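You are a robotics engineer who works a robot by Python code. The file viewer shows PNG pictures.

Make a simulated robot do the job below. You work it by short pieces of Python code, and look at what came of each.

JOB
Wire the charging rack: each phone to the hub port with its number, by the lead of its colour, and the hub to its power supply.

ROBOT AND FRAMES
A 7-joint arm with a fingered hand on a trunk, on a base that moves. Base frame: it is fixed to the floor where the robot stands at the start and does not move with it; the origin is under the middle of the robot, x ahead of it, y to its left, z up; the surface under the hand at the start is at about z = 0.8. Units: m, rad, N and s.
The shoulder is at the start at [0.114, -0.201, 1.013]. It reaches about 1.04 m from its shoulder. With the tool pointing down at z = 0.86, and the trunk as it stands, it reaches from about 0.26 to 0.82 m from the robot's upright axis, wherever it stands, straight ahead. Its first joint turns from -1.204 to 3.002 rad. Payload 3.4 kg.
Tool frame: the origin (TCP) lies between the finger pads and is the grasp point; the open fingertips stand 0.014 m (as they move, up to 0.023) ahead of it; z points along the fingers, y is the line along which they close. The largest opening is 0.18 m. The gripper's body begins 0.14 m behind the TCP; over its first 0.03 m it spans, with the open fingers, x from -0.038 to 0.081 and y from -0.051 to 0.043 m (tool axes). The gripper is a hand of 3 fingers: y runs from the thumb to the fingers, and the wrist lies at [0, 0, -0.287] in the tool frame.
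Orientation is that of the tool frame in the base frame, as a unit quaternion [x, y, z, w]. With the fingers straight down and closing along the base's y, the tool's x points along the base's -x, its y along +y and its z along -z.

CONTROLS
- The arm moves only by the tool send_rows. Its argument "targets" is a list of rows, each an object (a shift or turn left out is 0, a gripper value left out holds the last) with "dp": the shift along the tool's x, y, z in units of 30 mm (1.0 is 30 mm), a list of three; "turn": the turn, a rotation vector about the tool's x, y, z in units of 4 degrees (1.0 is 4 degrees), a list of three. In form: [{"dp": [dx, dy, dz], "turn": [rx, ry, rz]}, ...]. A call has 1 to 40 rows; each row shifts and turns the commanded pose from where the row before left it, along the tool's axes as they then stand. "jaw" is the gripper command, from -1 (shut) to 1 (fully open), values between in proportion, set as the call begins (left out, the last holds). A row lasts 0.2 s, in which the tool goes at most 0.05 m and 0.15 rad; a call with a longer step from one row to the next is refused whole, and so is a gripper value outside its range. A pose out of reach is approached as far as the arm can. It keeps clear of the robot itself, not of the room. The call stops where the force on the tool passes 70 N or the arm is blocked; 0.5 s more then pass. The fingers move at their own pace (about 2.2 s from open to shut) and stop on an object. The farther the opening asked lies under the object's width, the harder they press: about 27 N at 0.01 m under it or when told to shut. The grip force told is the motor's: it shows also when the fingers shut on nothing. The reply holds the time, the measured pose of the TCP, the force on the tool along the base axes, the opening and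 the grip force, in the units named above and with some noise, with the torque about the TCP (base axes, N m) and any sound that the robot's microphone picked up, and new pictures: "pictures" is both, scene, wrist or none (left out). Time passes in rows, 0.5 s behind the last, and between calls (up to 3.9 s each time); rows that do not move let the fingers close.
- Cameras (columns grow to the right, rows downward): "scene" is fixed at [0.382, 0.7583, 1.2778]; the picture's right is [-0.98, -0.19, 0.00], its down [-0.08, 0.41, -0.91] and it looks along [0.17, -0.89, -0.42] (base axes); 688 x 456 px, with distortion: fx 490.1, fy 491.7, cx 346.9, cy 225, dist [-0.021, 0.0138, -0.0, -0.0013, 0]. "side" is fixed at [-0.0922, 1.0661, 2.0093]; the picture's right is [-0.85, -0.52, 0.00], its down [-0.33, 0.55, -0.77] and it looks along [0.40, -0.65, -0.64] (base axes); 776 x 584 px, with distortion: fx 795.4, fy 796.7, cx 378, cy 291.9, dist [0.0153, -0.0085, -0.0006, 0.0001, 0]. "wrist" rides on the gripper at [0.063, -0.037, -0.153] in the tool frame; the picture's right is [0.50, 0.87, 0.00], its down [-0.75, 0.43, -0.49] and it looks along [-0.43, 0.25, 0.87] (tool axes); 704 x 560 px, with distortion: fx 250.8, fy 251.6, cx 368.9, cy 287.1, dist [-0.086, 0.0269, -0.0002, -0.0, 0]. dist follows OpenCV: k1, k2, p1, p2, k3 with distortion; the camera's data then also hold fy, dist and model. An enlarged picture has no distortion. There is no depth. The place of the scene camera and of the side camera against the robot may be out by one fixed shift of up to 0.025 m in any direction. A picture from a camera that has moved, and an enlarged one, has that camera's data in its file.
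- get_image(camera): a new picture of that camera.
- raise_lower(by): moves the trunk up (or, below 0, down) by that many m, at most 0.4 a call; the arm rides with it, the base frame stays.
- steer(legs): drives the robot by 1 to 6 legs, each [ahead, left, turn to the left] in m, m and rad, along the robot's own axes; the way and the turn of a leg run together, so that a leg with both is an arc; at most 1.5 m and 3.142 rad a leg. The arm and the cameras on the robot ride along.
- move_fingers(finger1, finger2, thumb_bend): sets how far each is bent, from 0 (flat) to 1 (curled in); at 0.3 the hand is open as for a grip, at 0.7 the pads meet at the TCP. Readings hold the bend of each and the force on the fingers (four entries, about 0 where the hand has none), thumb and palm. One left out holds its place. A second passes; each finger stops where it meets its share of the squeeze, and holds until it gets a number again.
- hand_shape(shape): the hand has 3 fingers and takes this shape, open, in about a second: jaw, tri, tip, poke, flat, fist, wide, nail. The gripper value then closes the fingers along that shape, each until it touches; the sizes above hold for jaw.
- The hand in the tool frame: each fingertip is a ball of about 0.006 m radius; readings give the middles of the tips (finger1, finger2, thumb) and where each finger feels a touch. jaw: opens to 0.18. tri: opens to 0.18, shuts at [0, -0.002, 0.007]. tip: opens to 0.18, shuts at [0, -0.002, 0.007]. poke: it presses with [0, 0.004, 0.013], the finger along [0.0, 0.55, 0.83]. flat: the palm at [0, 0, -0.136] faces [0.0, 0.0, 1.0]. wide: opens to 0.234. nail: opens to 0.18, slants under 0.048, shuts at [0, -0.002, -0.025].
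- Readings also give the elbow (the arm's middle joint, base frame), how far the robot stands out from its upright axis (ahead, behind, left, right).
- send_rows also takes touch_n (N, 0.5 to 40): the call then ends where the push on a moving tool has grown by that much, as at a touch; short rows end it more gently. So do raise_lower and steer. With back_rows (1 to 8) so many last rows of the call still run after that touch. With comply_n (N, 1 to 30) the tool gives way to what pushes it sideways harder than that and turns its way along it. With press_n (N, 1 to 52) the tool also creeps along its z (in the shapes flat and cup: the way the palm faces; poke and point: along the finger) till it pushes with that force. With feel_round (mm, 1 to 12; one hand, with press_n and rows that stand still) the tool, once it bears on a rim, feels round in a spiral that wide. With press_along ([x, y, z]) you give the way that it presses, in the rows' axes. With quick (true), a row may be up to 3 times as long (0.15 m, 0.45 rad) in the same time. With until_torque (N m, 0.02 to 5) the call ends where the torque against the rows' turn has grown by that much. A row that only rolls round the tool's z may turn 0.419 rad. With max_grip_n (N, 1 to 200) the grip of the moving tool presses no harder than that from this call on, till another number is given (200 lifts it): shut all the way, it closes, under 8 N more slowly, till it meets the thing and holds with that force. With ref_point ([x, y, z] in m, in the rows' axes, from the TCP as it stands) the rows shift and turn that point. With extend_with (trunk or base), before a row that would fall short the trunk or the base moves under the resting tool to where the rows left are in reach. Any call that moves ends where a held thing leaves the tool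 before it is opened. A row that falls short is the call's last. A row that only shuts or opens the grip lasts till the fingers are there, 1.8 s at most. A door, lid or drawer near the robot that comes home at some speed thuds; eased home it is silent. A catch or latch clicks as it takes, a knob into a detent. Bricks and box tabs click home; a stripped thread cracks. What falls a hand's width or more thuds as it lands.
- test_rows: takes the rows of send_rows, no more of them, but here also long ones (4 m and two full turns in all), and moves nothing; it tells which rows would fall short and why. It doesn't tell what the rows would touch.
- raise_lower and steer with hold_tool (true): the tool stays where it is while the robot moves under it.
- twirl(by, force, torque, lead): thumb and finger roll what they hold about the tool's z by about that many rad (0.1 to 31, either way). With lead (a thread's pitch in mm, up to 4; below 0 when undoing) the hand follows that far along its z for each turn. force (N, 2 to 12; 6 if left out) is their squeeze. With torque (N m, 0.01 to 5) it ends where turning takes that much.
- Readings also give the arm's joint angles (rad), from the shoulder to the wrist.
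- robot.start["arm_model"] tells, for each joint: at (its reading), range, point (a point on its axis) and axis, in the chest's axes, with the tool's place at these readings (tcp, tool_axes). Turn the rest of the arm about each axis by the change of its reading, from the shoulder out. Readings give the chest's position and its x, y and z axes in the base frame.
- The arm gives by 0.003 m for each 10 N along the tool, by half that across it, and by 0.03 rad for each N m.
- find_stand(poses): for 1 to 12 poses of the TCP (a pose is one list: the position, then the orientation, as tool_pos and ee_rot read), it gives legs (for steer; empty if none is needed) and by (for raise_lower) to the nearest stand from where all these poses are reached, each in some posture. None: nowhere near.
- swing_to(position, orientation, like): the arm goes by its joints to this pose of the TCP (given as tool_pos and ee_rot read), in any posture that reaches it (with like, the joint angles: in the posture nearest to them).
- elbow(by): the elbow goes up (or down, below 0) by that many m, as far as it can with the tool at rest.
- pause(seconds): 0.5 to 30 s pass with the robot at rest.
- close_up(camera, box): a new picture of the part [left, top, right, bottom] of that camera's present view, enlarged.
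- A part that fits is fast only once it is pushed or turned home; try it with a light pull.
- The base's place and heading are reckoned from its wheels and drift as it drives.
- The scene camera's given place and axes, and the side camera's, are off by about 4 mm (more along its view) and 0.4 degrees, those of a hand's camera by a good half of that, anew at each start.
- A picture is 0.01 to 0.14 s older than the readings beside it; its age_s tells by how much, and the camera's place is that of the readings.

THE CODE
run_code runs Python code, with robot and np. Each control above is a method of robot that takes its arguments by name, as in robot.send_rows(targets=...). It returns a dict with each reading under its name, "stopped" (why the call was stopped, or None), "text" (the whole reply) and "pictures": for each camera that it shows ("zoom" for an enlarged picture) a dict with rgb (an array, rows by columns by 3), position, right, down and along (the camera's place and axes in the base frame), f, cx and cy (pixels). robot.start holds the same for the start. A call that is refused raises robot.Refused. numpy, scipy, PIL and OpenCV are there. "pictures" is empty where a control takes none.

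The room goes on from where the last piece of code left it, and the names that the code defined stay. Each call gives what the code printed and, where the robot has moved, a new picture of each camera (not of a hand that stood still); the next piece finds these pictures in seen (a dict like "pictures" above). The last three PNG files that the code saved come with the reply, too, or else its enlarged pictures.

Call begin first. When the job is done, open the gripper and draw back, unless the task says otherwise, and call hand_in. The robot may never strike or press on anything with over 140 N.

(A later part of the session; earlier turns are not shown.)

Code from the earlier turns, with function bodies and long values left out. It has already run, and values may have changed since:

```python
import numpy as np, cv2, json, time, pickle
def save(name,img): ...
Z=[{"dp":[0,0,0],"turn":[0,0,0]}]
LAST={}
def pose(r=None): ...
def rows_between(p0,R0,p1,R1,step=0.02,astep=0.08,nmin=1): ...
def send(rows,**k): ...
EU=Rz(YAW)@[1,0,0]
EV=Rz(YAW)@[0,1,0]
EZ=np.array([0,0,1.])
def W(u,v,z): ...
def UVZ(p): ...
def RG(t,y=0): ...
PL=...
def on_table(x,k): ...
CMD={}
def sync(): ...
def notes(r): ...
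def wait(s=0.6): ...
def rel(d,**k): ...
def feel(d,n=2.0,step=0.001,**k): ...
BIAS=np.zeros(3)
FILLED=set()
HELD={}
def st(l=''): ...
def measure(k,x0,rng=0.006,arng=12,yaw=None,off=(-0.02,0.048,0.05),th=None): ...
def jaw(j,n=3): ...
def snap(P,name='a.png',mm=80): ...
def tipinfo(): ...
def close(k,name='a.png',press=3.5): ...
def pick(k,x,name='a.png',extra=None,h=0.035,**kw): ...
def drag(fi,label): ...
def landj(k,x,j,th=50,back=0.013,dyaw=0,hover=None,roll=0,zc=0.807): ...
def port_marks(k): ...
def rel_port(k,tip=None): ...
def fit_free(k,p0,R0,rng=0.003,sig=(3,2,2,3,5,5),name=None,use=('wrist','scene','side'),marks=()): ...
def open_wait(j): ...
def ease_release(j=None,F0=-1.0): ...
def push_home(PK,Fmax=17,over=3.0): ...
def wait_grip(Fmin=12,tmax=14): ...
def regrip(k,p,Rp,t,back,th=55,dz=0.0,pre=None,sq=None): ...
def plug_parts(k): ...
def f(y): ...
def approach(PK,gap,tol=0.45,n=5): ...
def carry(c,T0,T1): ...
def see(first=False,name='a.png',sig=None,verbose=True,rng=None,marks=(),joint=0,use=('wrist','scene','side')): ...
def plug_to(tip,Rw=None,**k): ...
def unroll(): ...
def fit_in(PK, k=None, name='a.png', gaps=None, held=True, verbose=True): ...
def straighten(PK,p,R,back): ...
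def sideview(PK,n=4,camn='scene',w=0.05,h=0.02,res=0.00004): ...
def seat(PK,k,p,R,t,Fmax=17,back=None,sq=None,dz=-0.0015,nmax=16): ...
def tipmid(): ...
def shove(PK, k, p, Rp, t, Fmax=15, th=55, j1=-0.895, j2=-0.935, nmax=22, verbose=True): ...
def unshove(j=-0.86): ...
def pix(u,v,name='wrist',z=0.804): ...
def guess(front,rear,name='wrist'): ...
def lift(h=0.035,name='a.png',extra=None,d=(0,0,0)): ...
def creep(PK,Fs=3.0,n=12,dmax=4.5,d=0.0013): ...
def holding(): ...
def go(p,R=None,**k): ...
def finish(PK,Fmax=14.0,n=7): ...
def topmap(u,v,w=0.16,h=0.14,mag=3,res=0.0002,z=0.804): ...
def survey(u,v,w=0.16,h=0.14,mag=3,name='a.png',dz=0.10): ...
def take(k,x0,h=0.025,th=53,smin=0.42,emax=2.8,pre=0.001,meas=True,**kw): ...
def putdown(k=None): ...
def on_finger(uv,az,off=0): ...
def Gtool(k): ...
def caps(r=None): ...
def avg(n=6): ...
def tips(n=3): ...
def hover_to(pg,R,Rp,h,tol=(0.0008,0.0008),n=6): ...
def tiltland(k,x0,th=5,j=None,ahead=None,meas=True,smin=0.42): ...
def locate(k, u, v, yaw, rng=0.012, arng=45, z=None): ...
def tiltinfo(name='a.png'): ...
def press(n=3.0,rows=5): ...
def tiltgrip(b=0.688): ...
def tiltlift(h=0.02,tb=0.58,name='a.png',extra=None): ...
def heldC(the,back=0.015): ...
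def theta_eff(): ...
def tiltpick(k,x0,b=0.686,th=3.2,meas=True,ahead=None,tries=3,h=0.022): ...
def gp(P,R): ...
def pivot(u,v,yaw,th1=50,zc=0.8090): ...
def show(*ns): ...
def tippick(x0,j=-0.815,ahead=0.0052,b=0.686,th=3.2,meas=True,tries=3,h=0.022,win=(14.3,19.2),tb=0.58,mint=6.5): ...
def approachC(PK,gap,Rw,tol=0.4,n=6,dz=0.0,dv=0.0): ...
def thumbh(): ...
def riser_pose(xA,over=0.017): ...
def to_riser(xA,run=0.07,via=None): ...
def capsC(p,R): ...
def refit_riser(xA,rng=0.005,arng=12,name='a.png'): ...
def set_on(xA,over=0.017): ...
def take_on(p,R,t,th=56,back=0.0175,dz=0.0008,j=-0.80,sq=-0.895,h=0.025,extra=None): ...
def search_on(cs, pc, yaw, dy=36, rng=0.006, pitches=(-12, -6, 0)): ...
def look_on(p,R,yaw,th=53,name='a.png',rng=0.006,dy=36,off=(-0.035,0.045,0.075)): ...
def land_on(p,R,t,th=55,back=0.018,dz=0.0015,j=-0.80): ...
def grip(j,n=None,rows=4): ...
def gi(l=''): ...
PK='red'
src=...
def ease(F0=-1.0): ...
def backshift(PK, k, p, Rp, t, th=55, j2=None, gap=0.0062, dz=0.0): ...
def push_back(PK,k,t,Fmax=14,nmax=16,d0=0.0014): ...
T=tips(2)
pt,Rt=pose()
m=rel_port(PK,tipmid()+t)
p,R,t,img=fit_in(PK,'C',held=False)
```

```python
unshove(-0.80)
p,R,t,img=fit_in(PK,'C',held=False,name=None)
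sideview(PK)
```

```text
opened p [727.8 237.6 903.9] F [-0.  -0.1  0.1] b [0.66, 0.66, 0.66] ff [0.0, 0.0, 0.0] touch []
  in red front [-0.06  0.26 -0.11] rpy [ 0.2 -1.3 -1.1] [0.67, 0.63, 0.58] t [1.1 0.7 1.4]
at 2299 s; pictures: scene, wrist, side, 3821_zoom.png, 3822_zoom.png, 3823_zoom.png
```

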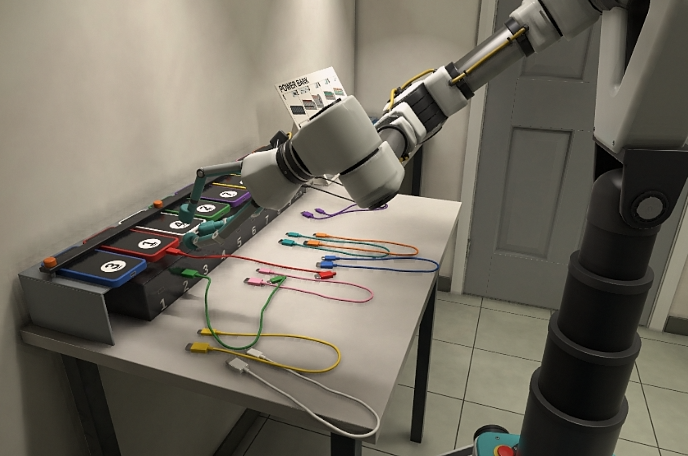

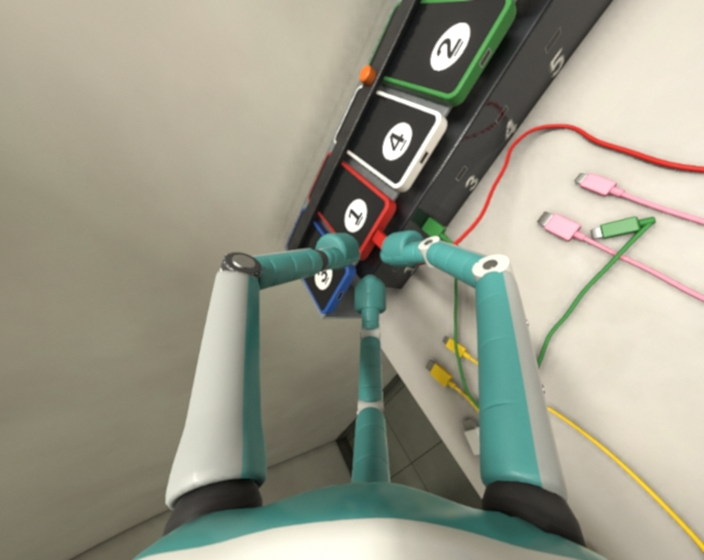

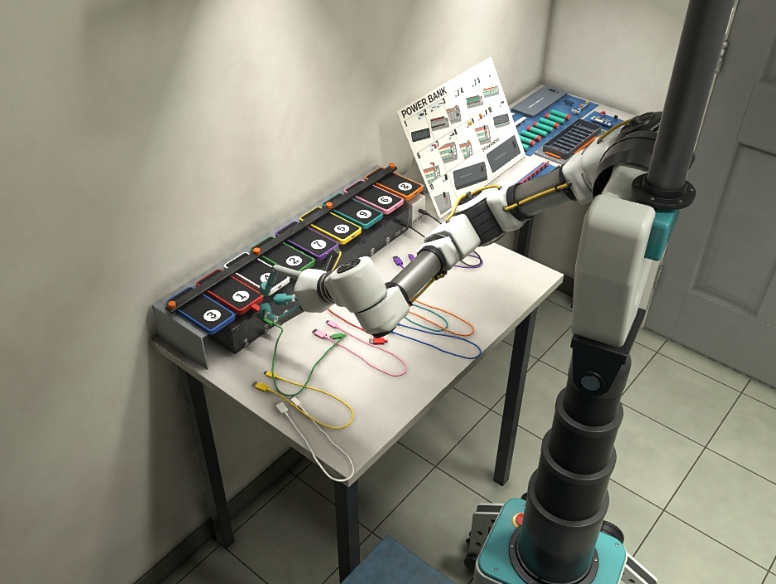

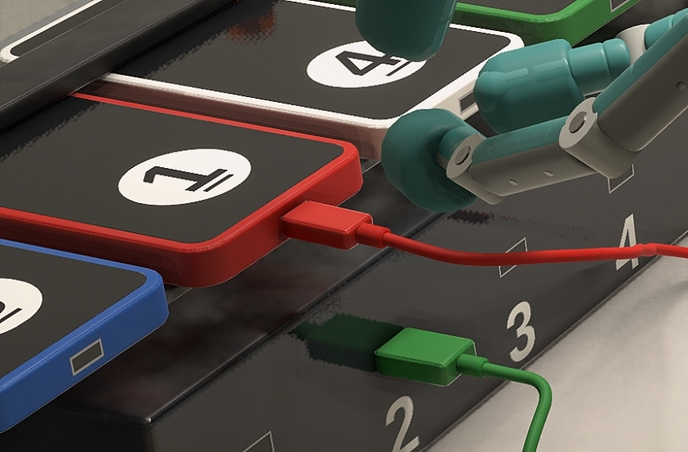

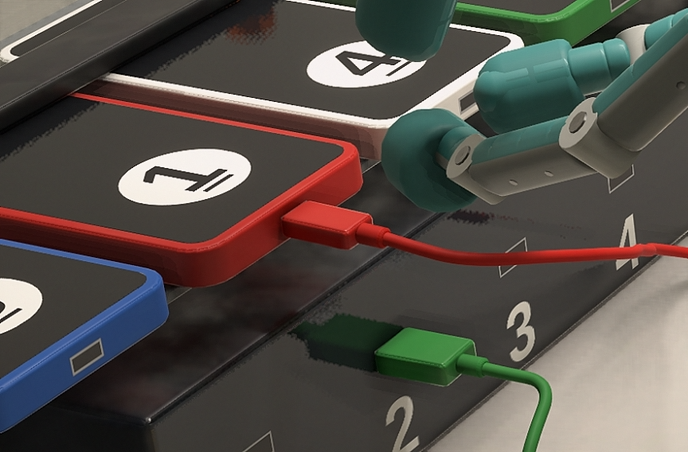

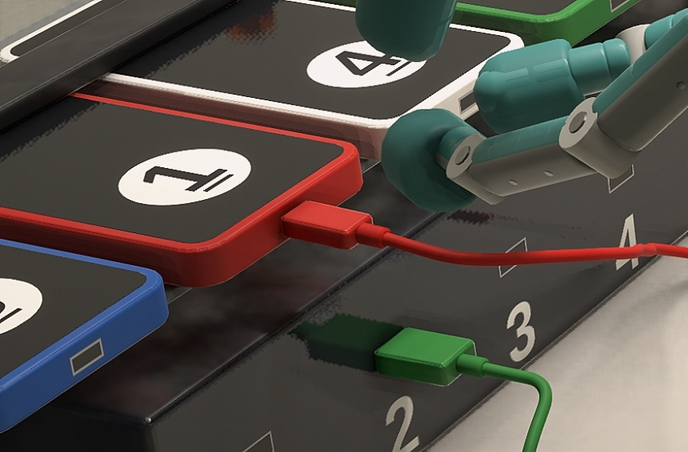

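```python
FILLED.add('red')
go(W(0.62,0.22,0.95),RG(50,0),w=0)
survey(0.59,0.08,0.22,0.2,2.2);
```

```text
at 2303 s; pictures: scene, wrist, side, a.png
```

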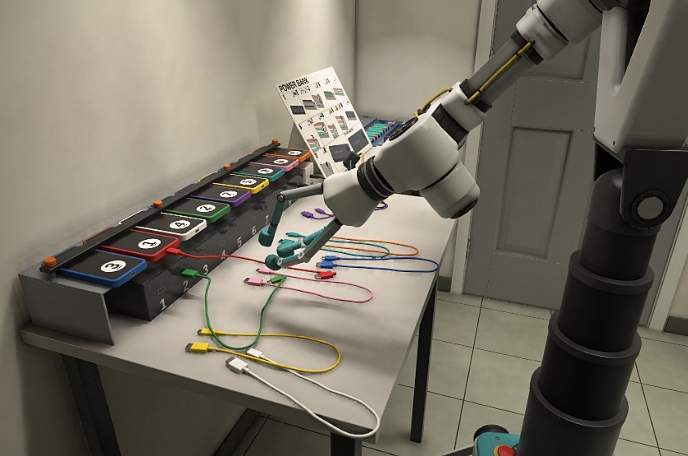

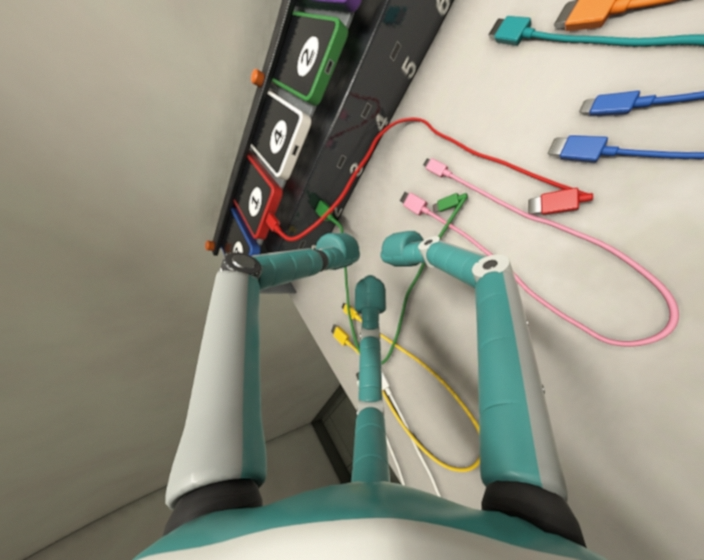

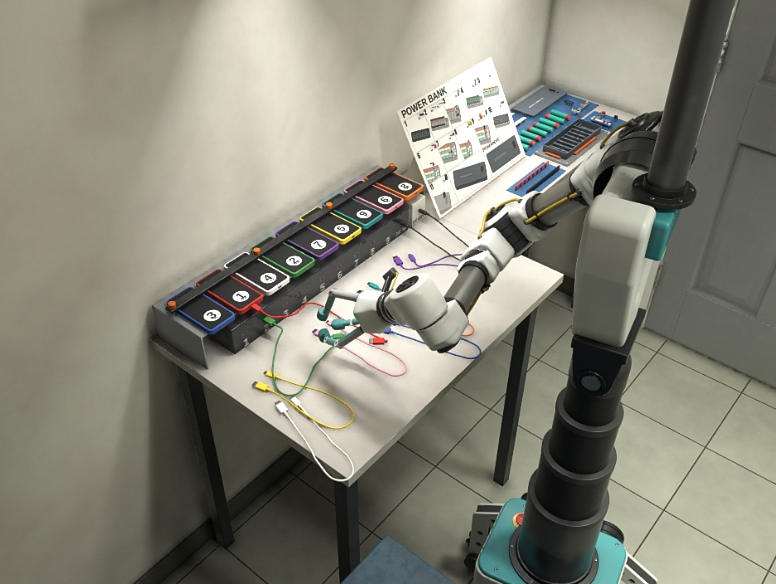

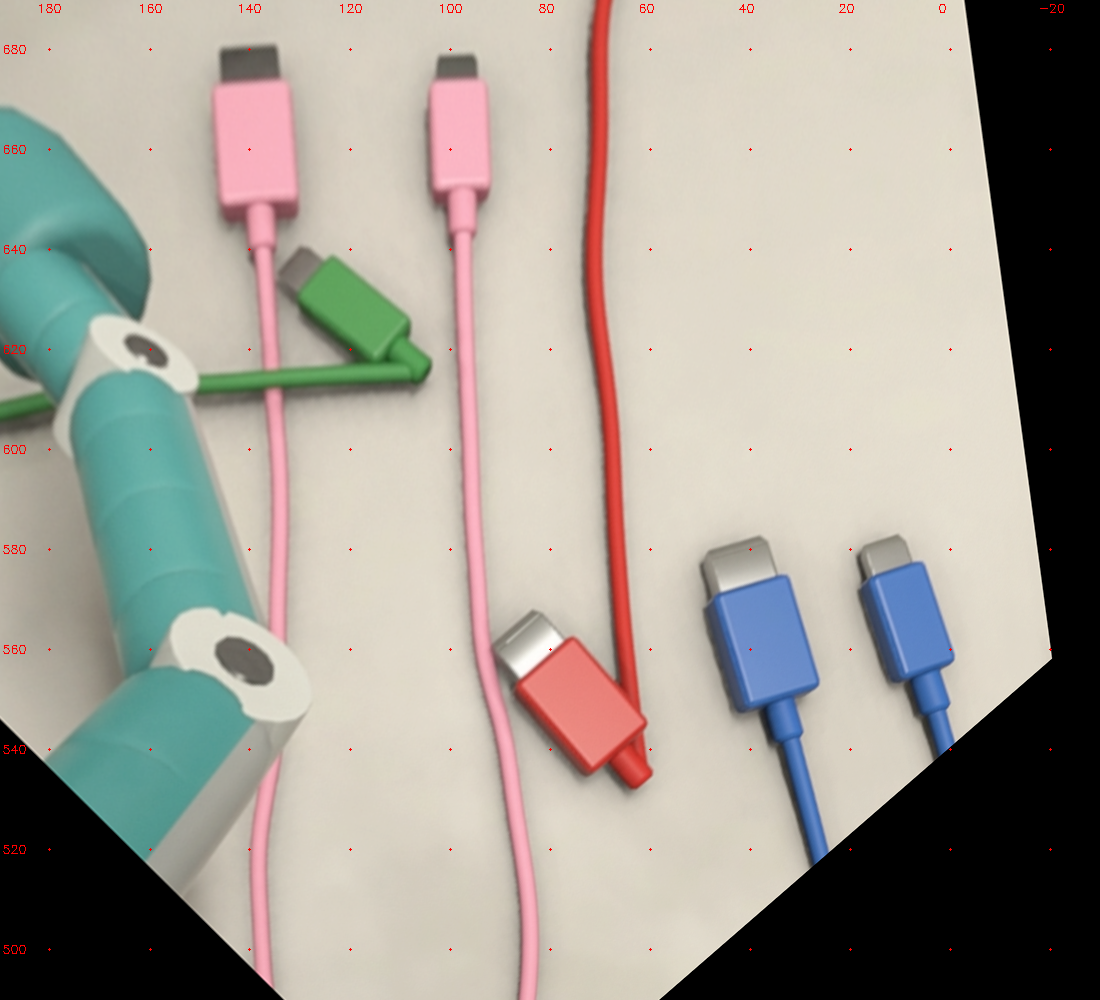

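```python
src='''
def drag(k,x,x1,F=1.5,j=-0.93,dyaw=0,via=()):
    # slide a plug over the table under the cupped fingertips
    L=PL[k]['L']/2000; top=0.7997+PL[k]['T']/1000; HELD.clear(); jaw(j)
    def tg(x):
        p,Rp=on_table(x,k); c=p-L*Rp[:,0]; c[2]=top+0.0135; return c-BIAS,RG(0,x[2]+dyaw),Rp
    pg,R,Rp=tg(x); go(pg+[0,0,0.04],R,step=0.012,w=0); hover_to(pg,R,Rp,0.008,(0.0012,0.001))
    feel([0,0,-0.013],F); z=CMD['p'][2]; print('  on top',np.round(Rp.T@(pose()[0]-pg)*1000,1)); st('  touch')
    if UVZ(LAST['mean force'])[2]<0.8: rel([0,0,-0.001],lrn=False); z=CMD['p'][2]; st('  touch')
    for y in list(via)+[x1]:
        pg,R,Rp=tg(np.array(y,float)); pg[2]=z; go(pg,R,step=0.004,astep=0.04,lrn=False,soft=True,w=0.5); st('  dragged')
    rel([0,0,0.012],step=0.004,w=0,soft=True,lrn=False); rel([0,0,0.03],w=0,soft=True)
'''
open('/workdir/lib42.py','a').write(src); exec(src)
xb,s=locate('A',0.573,0.040,15,0.005,9)
xa,s=locate('A',0.556,0.081,38,0.005,9)
drag('A',xb,[0.645,0.025,0])
jaw(-0.7); survey(0.60,0.06,0.22,0.2,2.2);
```

```text
locate A [572.6  40.7  16.3] 0.58
locate A [557.6  81.9  40.8] 0.58
  on top [-0.4 -1.3  0.6]
  touch p [561.1  36.  821.5] F [0.1 0.2 1.1] b [0.69, 0.69, 0.69] ff [0.5, 0.4, 0.0] touch [[6.0, 6.6, 13.8], [-6.8, 4.8, 14.0], None]
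  dragged p [633.8  26.  823.7] F [-0.  -0.1  0.1] b [0.68, 0.69, 0.69] ff [0.0, 0.1, 0.0] touch []
at 2329 s; pictures: scene, wrist, side, a.png
```

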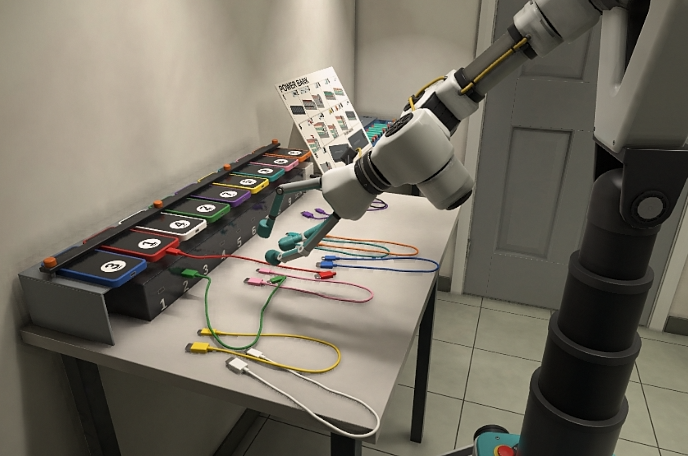

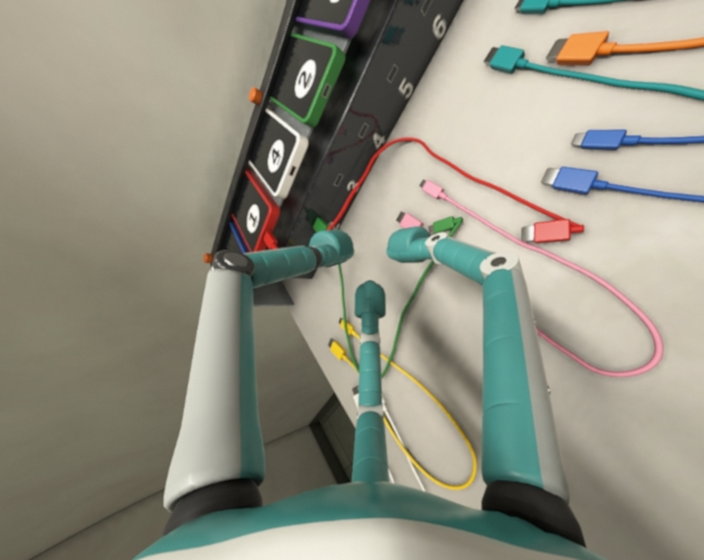

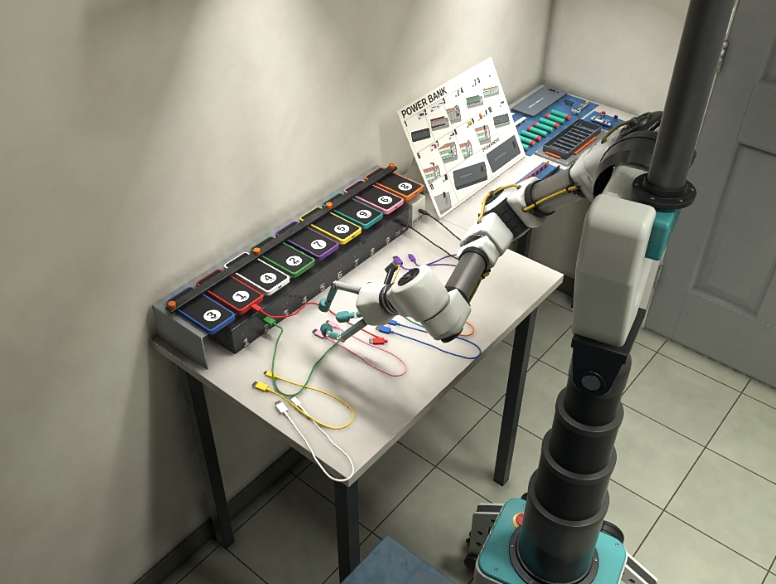

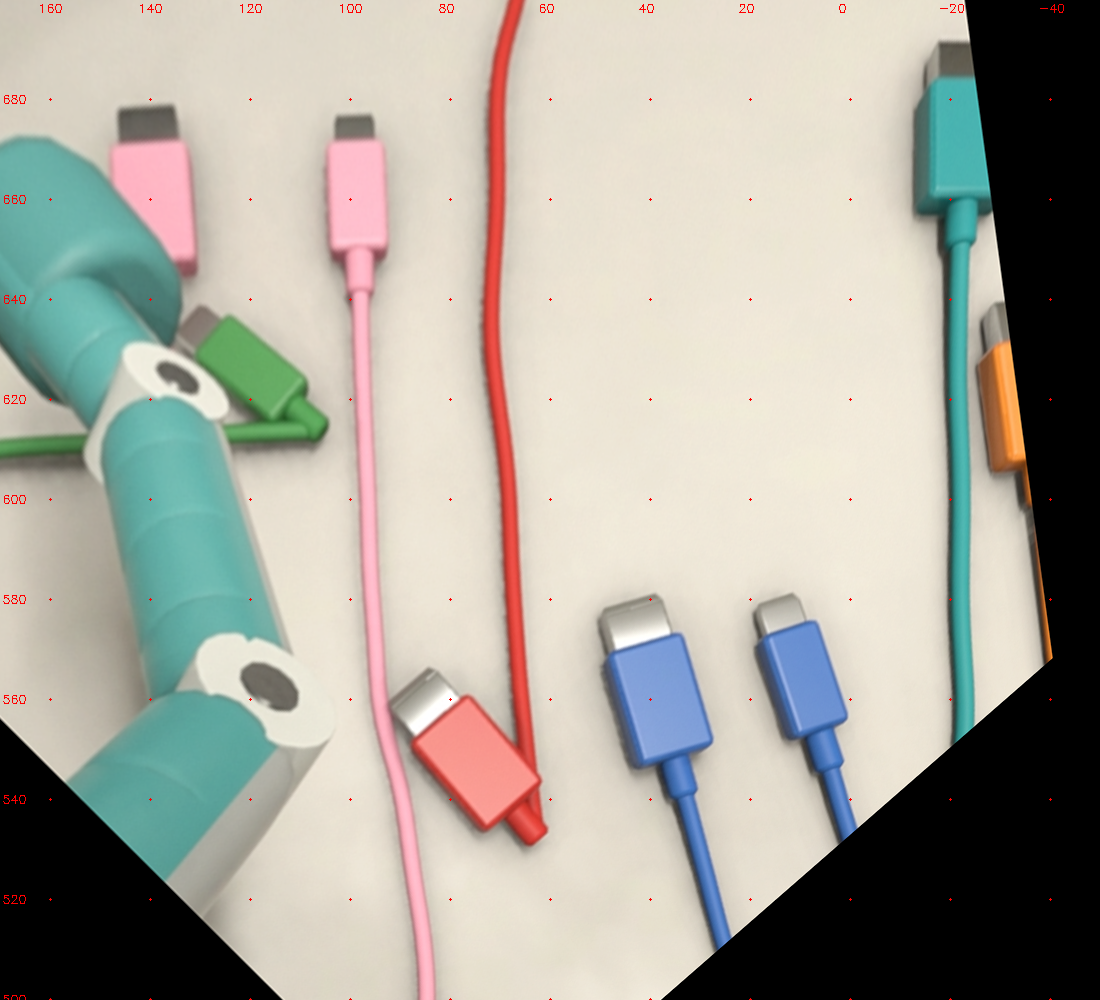

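```python
src='''
def drag(k,x,x1,F=2.5,j=-0.93,dyaw=0,via=()):
    # slide a plug over the table under the cupped fingertips
    L=PL[k]['L']/2000; top=0.7997+PL[k]['T']/1000; HELD.clear(); jaw(j)
    def tg(x):
        p,Rp=on_table(x,k); c=p-L*Rp[:,0]; c[2]=top+0.0135; return c-BIAS,RG(0,x[2]+dyaw),Rp
    pg,R,Rp=tg(x); go(pg+[0,0,0.04],R,step=0.012,w=0); hover_to(pg,R,Rp,0.008,(0.0012,0.001))
    feel([0,0,-0.013],1.2); print('  on top',np.round(Rp.T@(pose()[0]-pg)*1000,1))
    rows=Z*4; pa,Ra=CMD['p'].copy(),CMD['R']
    for y in list(via)+[x1]:
        pg,R,Rp=tg(np.array(y,float)); pg[2]=pa[2]; rows=rows+rows_between(pa,Ra,pg,R,0.004,0.04); pa,Ra=pg,R
    r=send(rows,press_n=F); notes(r); wait(0.5); sync(); st('  dragged')
    rel([0,0,0.012],step=0.004,w=0,soft=True,lrn=False); rel([0,0,0.03],w=0,soft=True)
'''
open('/workdir/lib42.py','a').write(src); exec(src)
drag('A',xb,[0.645,0.025,0])
jaw(-0.7); survey(0.60,0.06,0.22,0.2,2.2);
```

```text
on top [ 0.  -1.3  1.6]
  dragged p [634.1  25.5 814.1] F [-1.1  0.1  2.7] b [0.69, 0.69, 0.68] ff [0.9, 0.6, 0.9] touch [[8.6, 4.2, 13.7], [-6.9, 5.4, 14.3], [1.4, -11.1, 14.0]]
at 2353 s; pictures: scene, wrist, side, a.png
```

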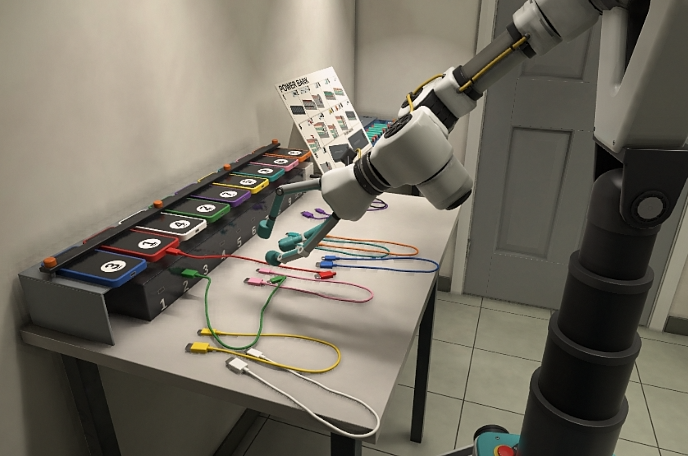

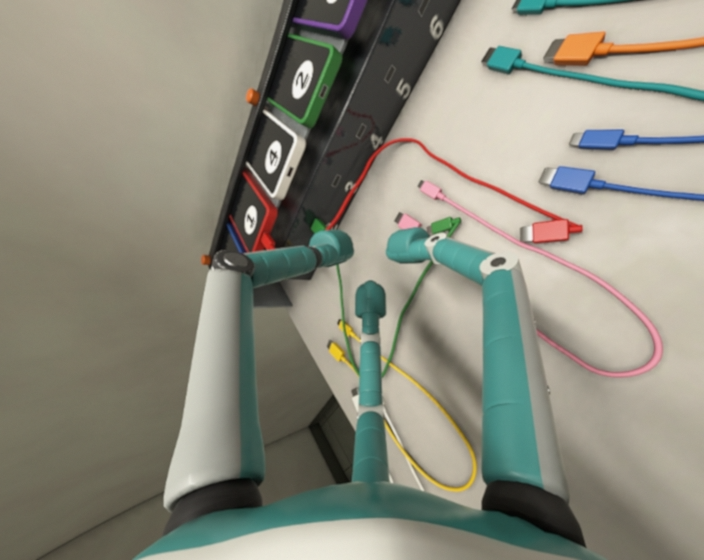

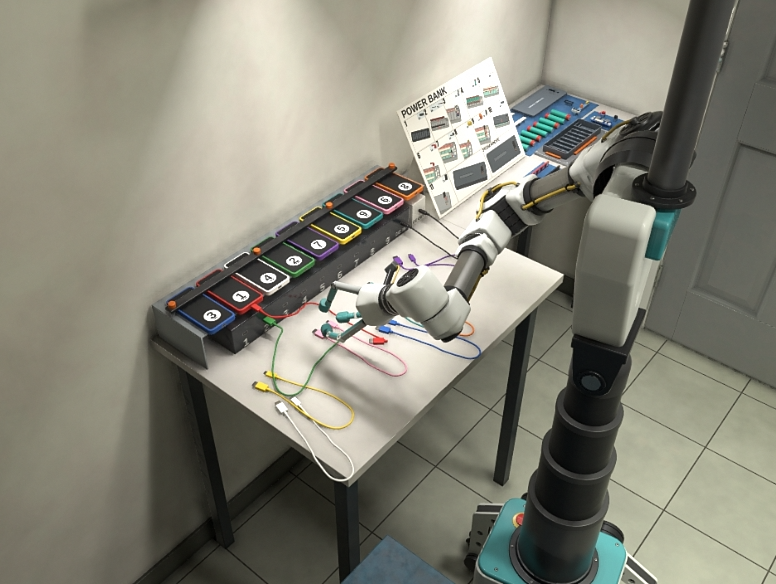

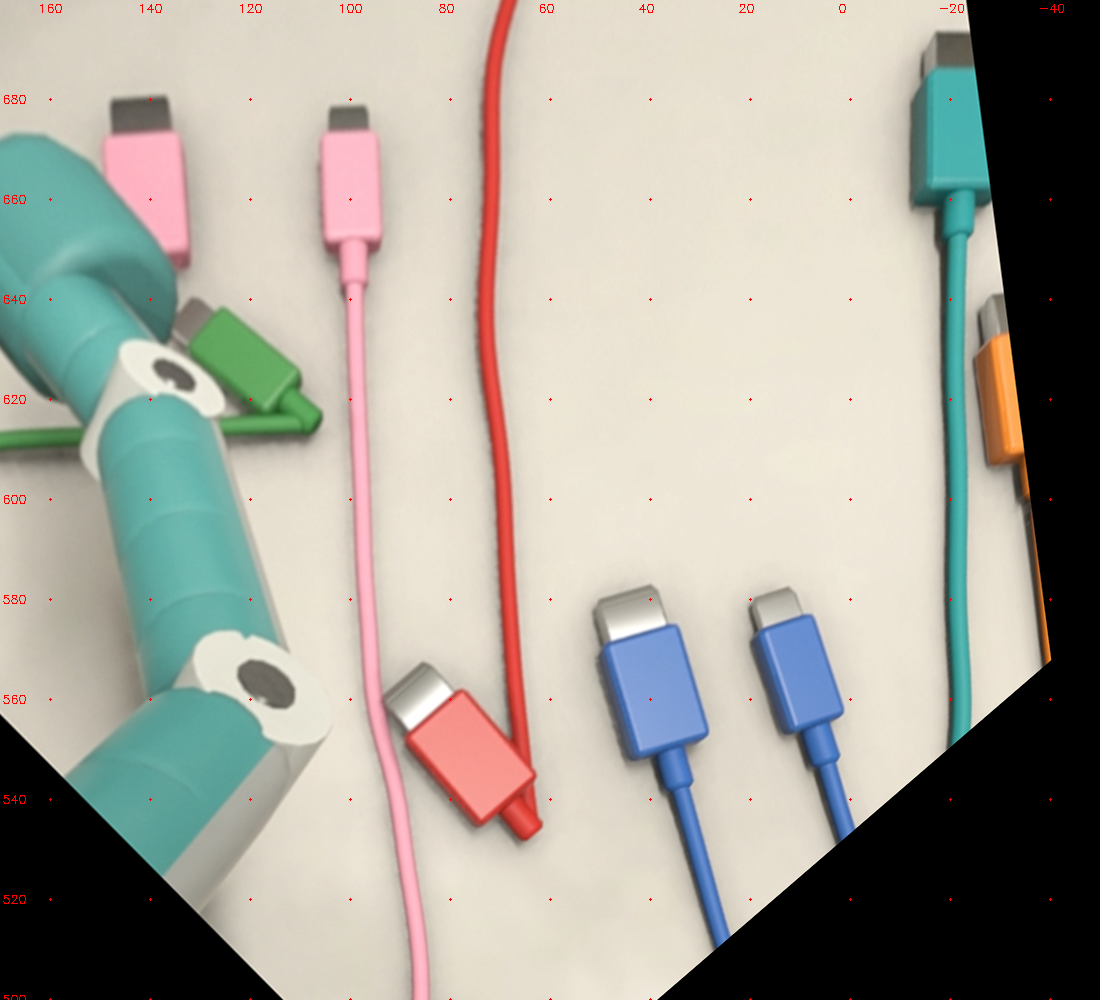

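```python
src='''
def pushto(k,x,x1,th=53,j=-0.895,via=(),F=1.2,gap=0.008):
    # straddle the tail of a plug on the table and push it ahead
    L=PL[k]['L']/1000; HELD.clear(); jaw(j); G=np.array([0,0.0055,0.007])
    def tg(x,g):
        p,Rp=on_table(np.array(x,float),k); c=p-(L+g)*Rp[:,0]; c[2]=0.807; R=RG(th,x[2]); return c-BIAS-R@G,R,Rp
    pg,R,Rp=tg(x,gap); go(pg+[0,0,0.04],R,step=0.012,w=0); hover_to(pg,R,Rp,0.011,(0.0015,0.001))
    feel([0,0,-0.015],1.5); e=Rp.T@(pose()[0]-pg)*1000; print('  astride',np.round(e,1),tipinfo())
    rows=[]; pa,Ra=CMD['p'].copy(),CMD['R']
    for y in list(via)+[x1]:
        pg,R,Rp=tg(y,0.005); pg[2]=pa[2]; rows=rows+rows_between(pa,Ra,pg,R,0.004,0.04); pa,Ra=pg,R
    r=send(rows,press_n=F,press_along=(CMD['R'].T@[0,0,-1.]).tolist()); notes(r); wait(0.5); sync(); st('  pushed '+tipinfo())
    rel(-0.003*Rp[:,0]+[0,0,0.012],step=0.004,w=0,soft=True,lrn=False); rel([0,0,0.03],w=0,soft=True)
'''
open('/workdir/lib42.py','a').write(src); exec(src)
xb,s=locate('A',0.573,0.040,15,0.005,9)
pushto('A',xb,[0.648,0.030,-5],via=[[0.60,0.042,3]])
jaw(-0.7); survey(0.60,0.06,0.22,0.2,2.2);
```

```text
locate A [572.8  43.1  17.4] 0.57
  astride [ 1.4  1.2 -0.5] x [10.2 -8.9] h [7.7 7.3]
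  pushed x [ 10.2 -10.6] h [9.4 9.1] p [616.2  34.  816.8] F [-0.2  0.5  1.4] b [0.68, 0.68, 0.68] ff [0.1, 1.3, 0.1] touch [None, [-13.0, 11.3, 10.4], None]
at 2376 s; pictures: scene, wrist, side, a.png
```

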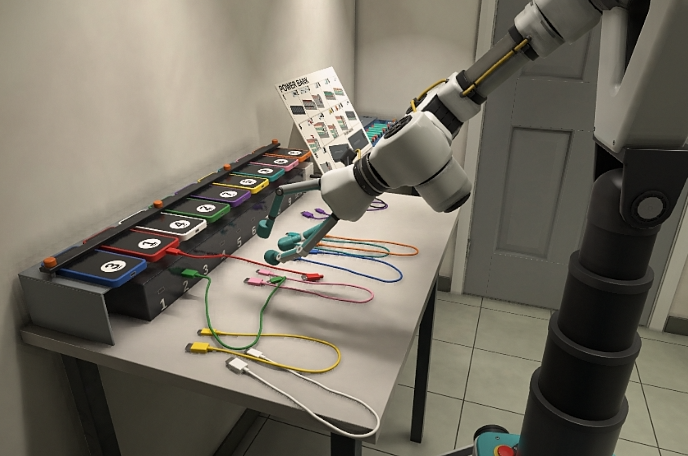

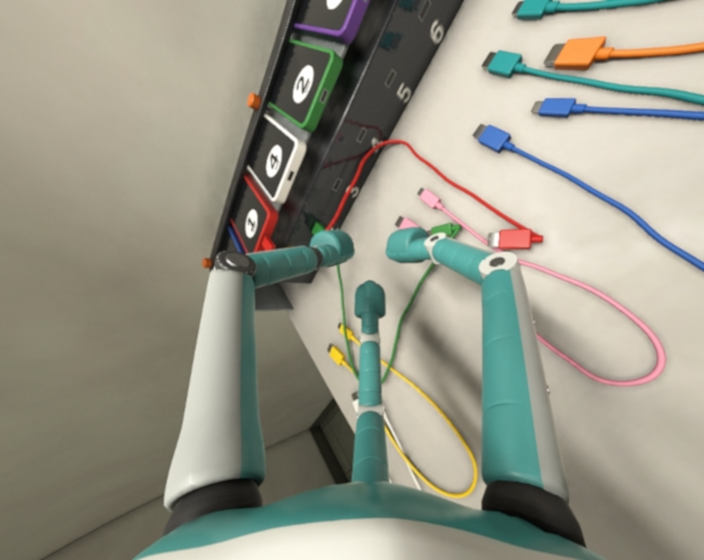

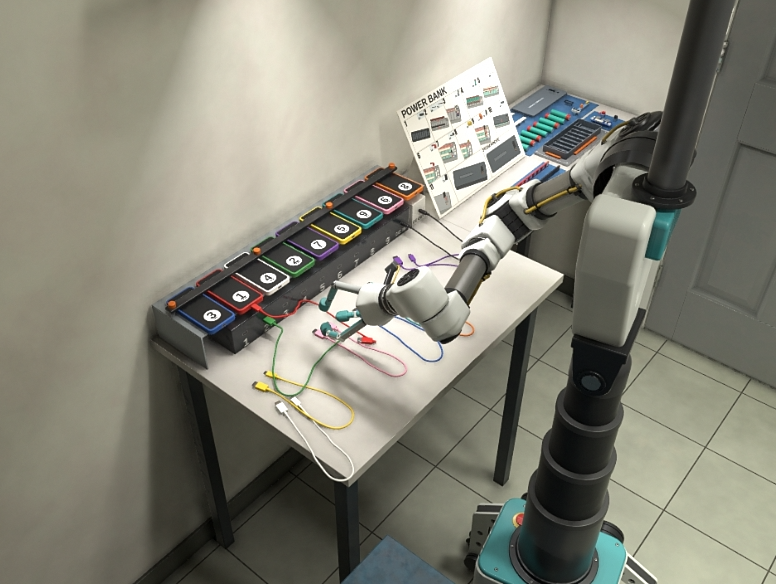

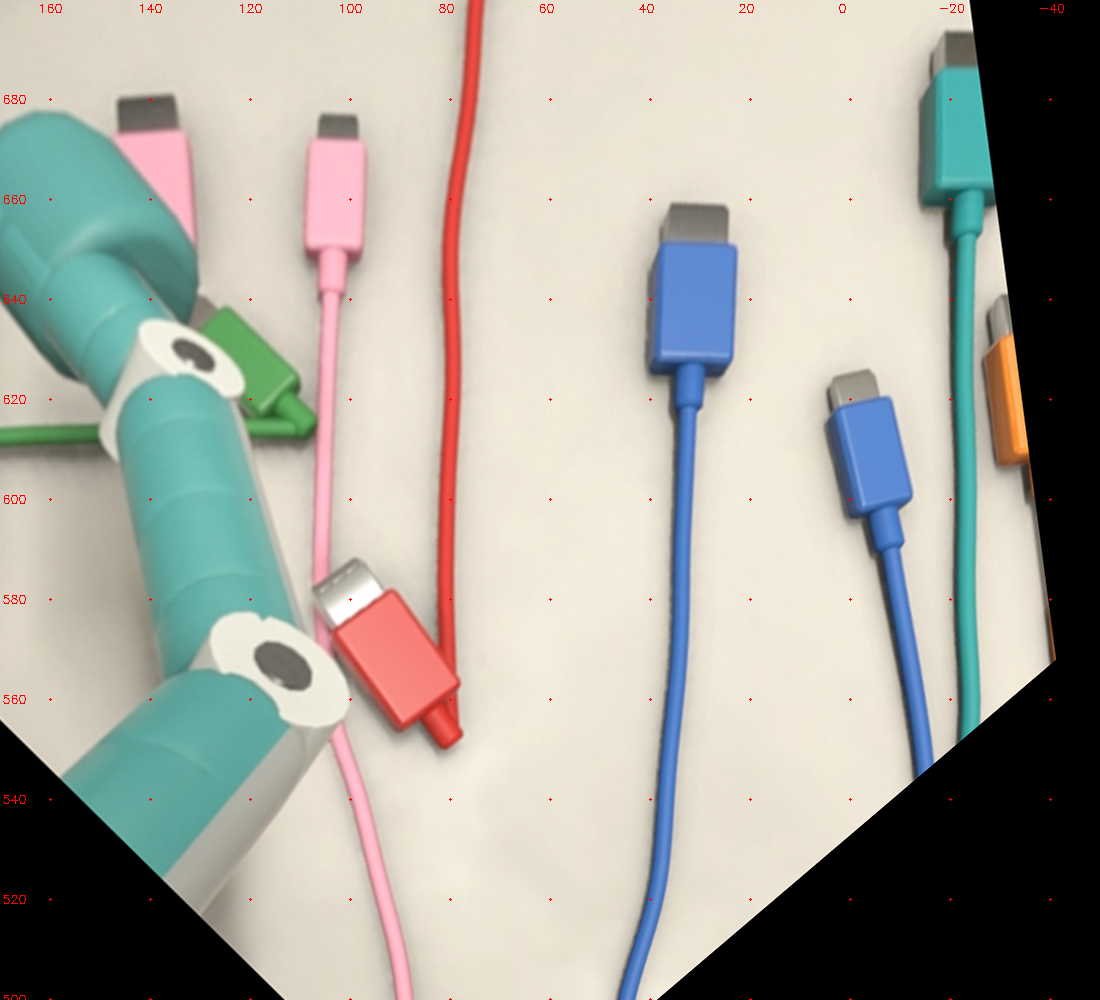

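```python
xa,s=locate('A',0.577,0.096,33,0.005,9)
take('A',xa,smin=0.35); gi(); print(theta_eff())
```

```text
locate A [577.6  98.   35.7] 0.63
fit A [578.7  97.9  36.4] 0.58
  landed [-0.3  0.8  3.4] x [ 13.1 -13.6] h [ 9.8 11. ]
  touch p [561.2  86.1 820.4] F [0.4 0.1 1.9] b [0.66, 0.66, 0.66] ff [0.5, 0.4, 0.1] touch [[8.1, 9.1, 7.7], [-8.2, 7.6, 7.7], None]
Traceback (most recent call last):
  File "code204", line 2, in <module>
    take('A',xa,smin=0.35); gi(); print(theta_eff())
    ~~~~^^^^^^^^^^^^^^^^^^
Halt: landed high
at 2388 s; pictures: scene, wrist, side, a.png
```

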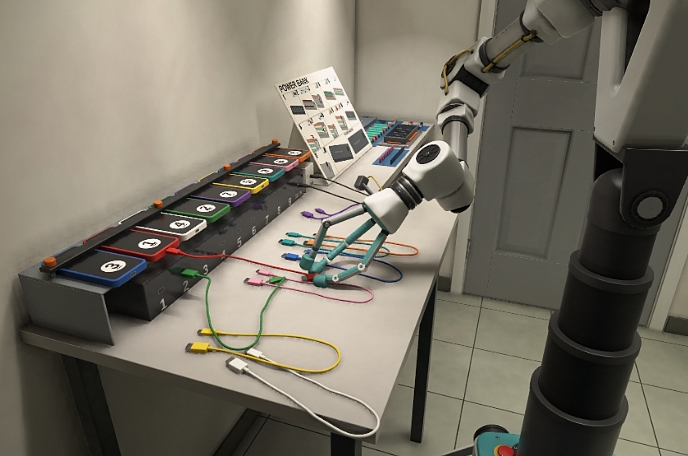

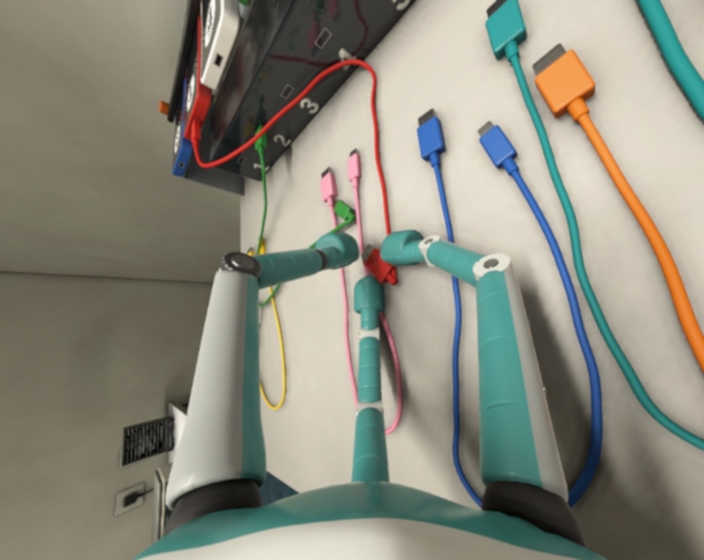

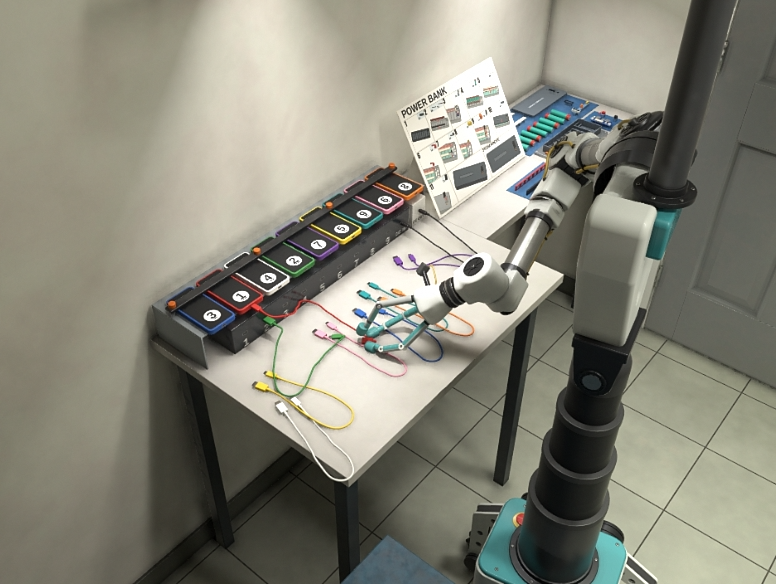

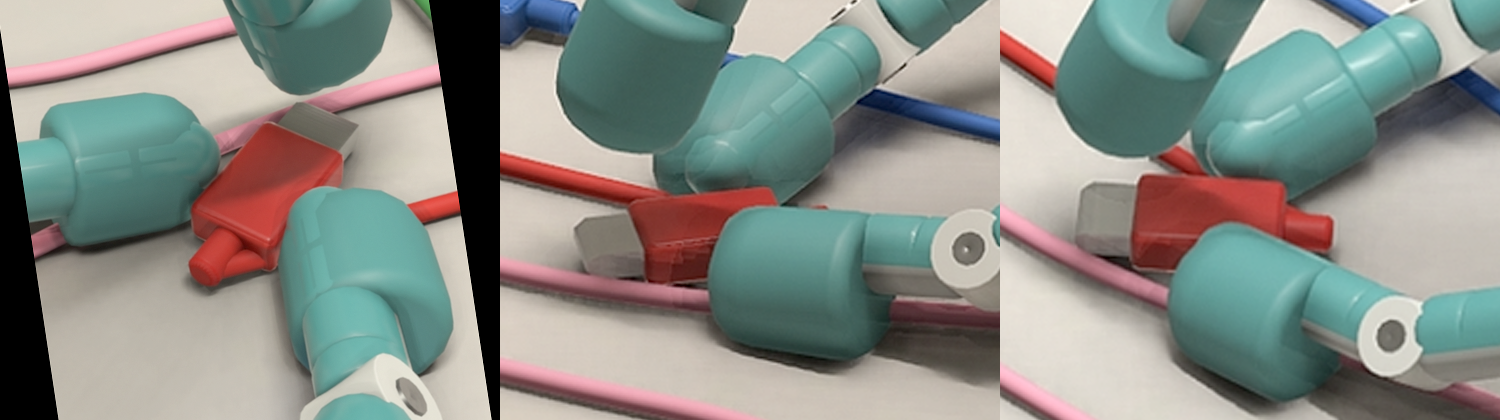

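```python
src='''
def slide(d,F=1.2,step=0.004):
    rows=rows_between(CMD['p'],CMD['R'],CMD['p']+d,CMD['R'],step,0.04)
    r=send(rows,press_n=F,press_along=(CMD['R'].T@[0,0,-1.]).tolist()); notes(r); wait(0.5); sync(); st('  slid '+tipinfo())
'''
open('/workdir/lib42.py','a').write(src); exec(src)
Rp=HELD['Rp']; HELD.clear()
rel([0,0,0.012],step=0.003,w=0,lrn=False); rel(-0.025*Rp[:,0]-0.004*Rp[:,1],step=0.006)
feel([0,0,-0.02],1.5); print(tipinfo())
slide(0.024*Rp[:,1]); rel(-0.004*Rp[:,1]+[0,0,0.014],step=0.004,w=0,lrn=False); rel([0,0,0.03],w=0)
x,s,im=measure('A',xa,th=53); save('a.png',topmap(0.57,0.10,0.14,0.12,2.5))
```

```text
x [ 12.8 -13.8] h [8.6 8.6]
  slid x [ 14.8 -13.5] h [5.8 7.5] p [528.9  85.9 817.1] F [-0.4 -0.5  0.2] b [0.66, 0.66, 0.66] ff [0.0, 0.0, 0.0] touch []
fit A [573.9  94.9  38.5] 0.61
at 2402 s; pictures: scene, wrist, side, a.png
```

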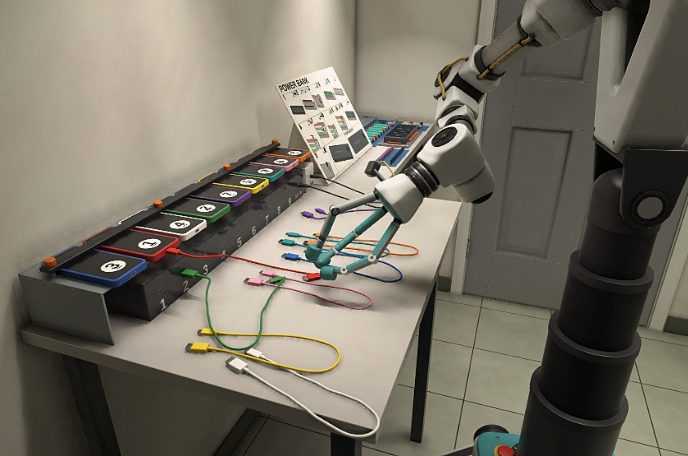

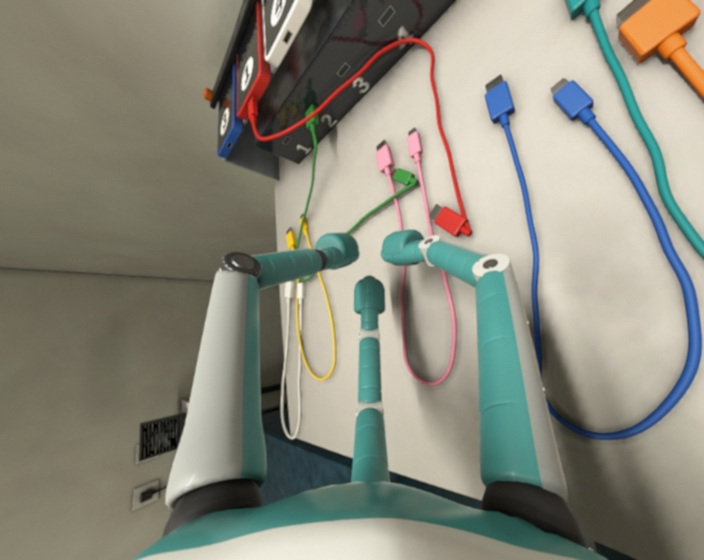

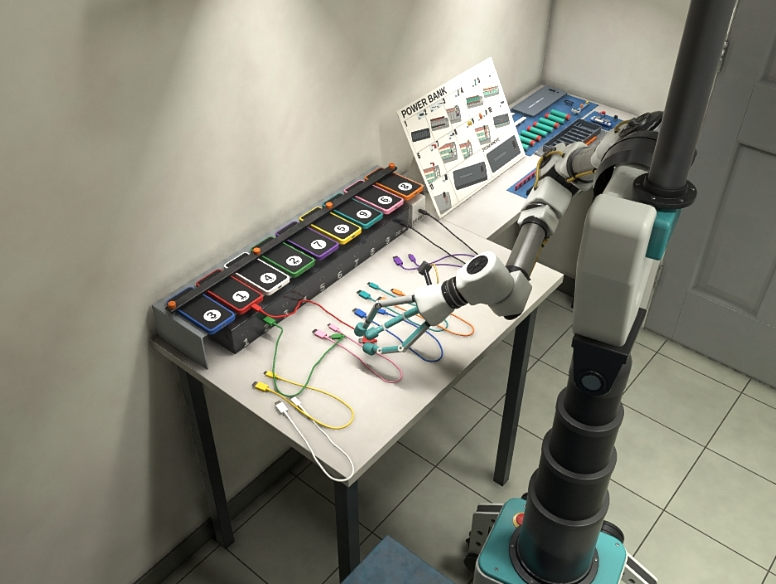

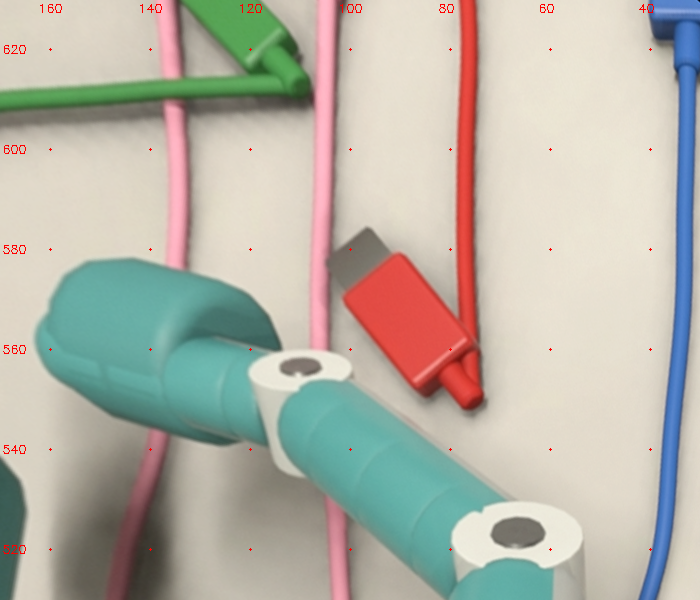

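```python
take('A',x,meas=False); gi(); print(theta_eff())
```

```text
landed [ 0.1  0.6 -1.3] x [ 14.2 -13.4] h [6.1 6.1]
  touch p [557.4  82.5 815.7] F [0.6 0.6 2.9] b [0.66, 0.66, 0.66] ff [1.3, 1.8, 0.0] touch [[13.4, 12.3, 10.3], [-12.1, 9.9, 10.3], None]
  sq x [ 12.6 -13.5] h [6.3 6.7] p [558.2  82.6 816.6] F [-0.1 -0.1  2.6] b [0.66, 0.66, 0.67] ff [2.8, 4.0, 0.0] touch [[9.1, 7.2, 9.4], [-9.5, 8.1, 11.3], None]
  lifted p [557.2  82.2 841.3] F [-0.1  0.   0. ] b [0.67, 0.67, 0.67] ff [6.6, 6.7, 0.0] touch [[7.1, 6.3, 8.4], [-8.3, 7.6, 8.2], None]
  t [-0.   0.7  1.1] 3 tip [583.82 102.57 828.16] rpy [ 1.5 -0.5 38. ] slip [ 2.4 -1.3 -1.5] [0.52, 0.64, 0.63]
  grip in plug frame [-22.3   1.1   5. ]
 tips [[11.6, 6.6, 6.7], [-12.1, 6.5, 6.5], [-0.1, -13.0, 7.2]] ff [8.4, 8.4, 0.1] w 0.0135 gf 0.0 F [ 0.2 -0.1 -0.2] touch [[8.1, 6.2, 6.9], [-8.6, 6.7, 7.2], None]
52.5451366634066
at 2422 s; pictures: scene, wrist, side, a.png
```

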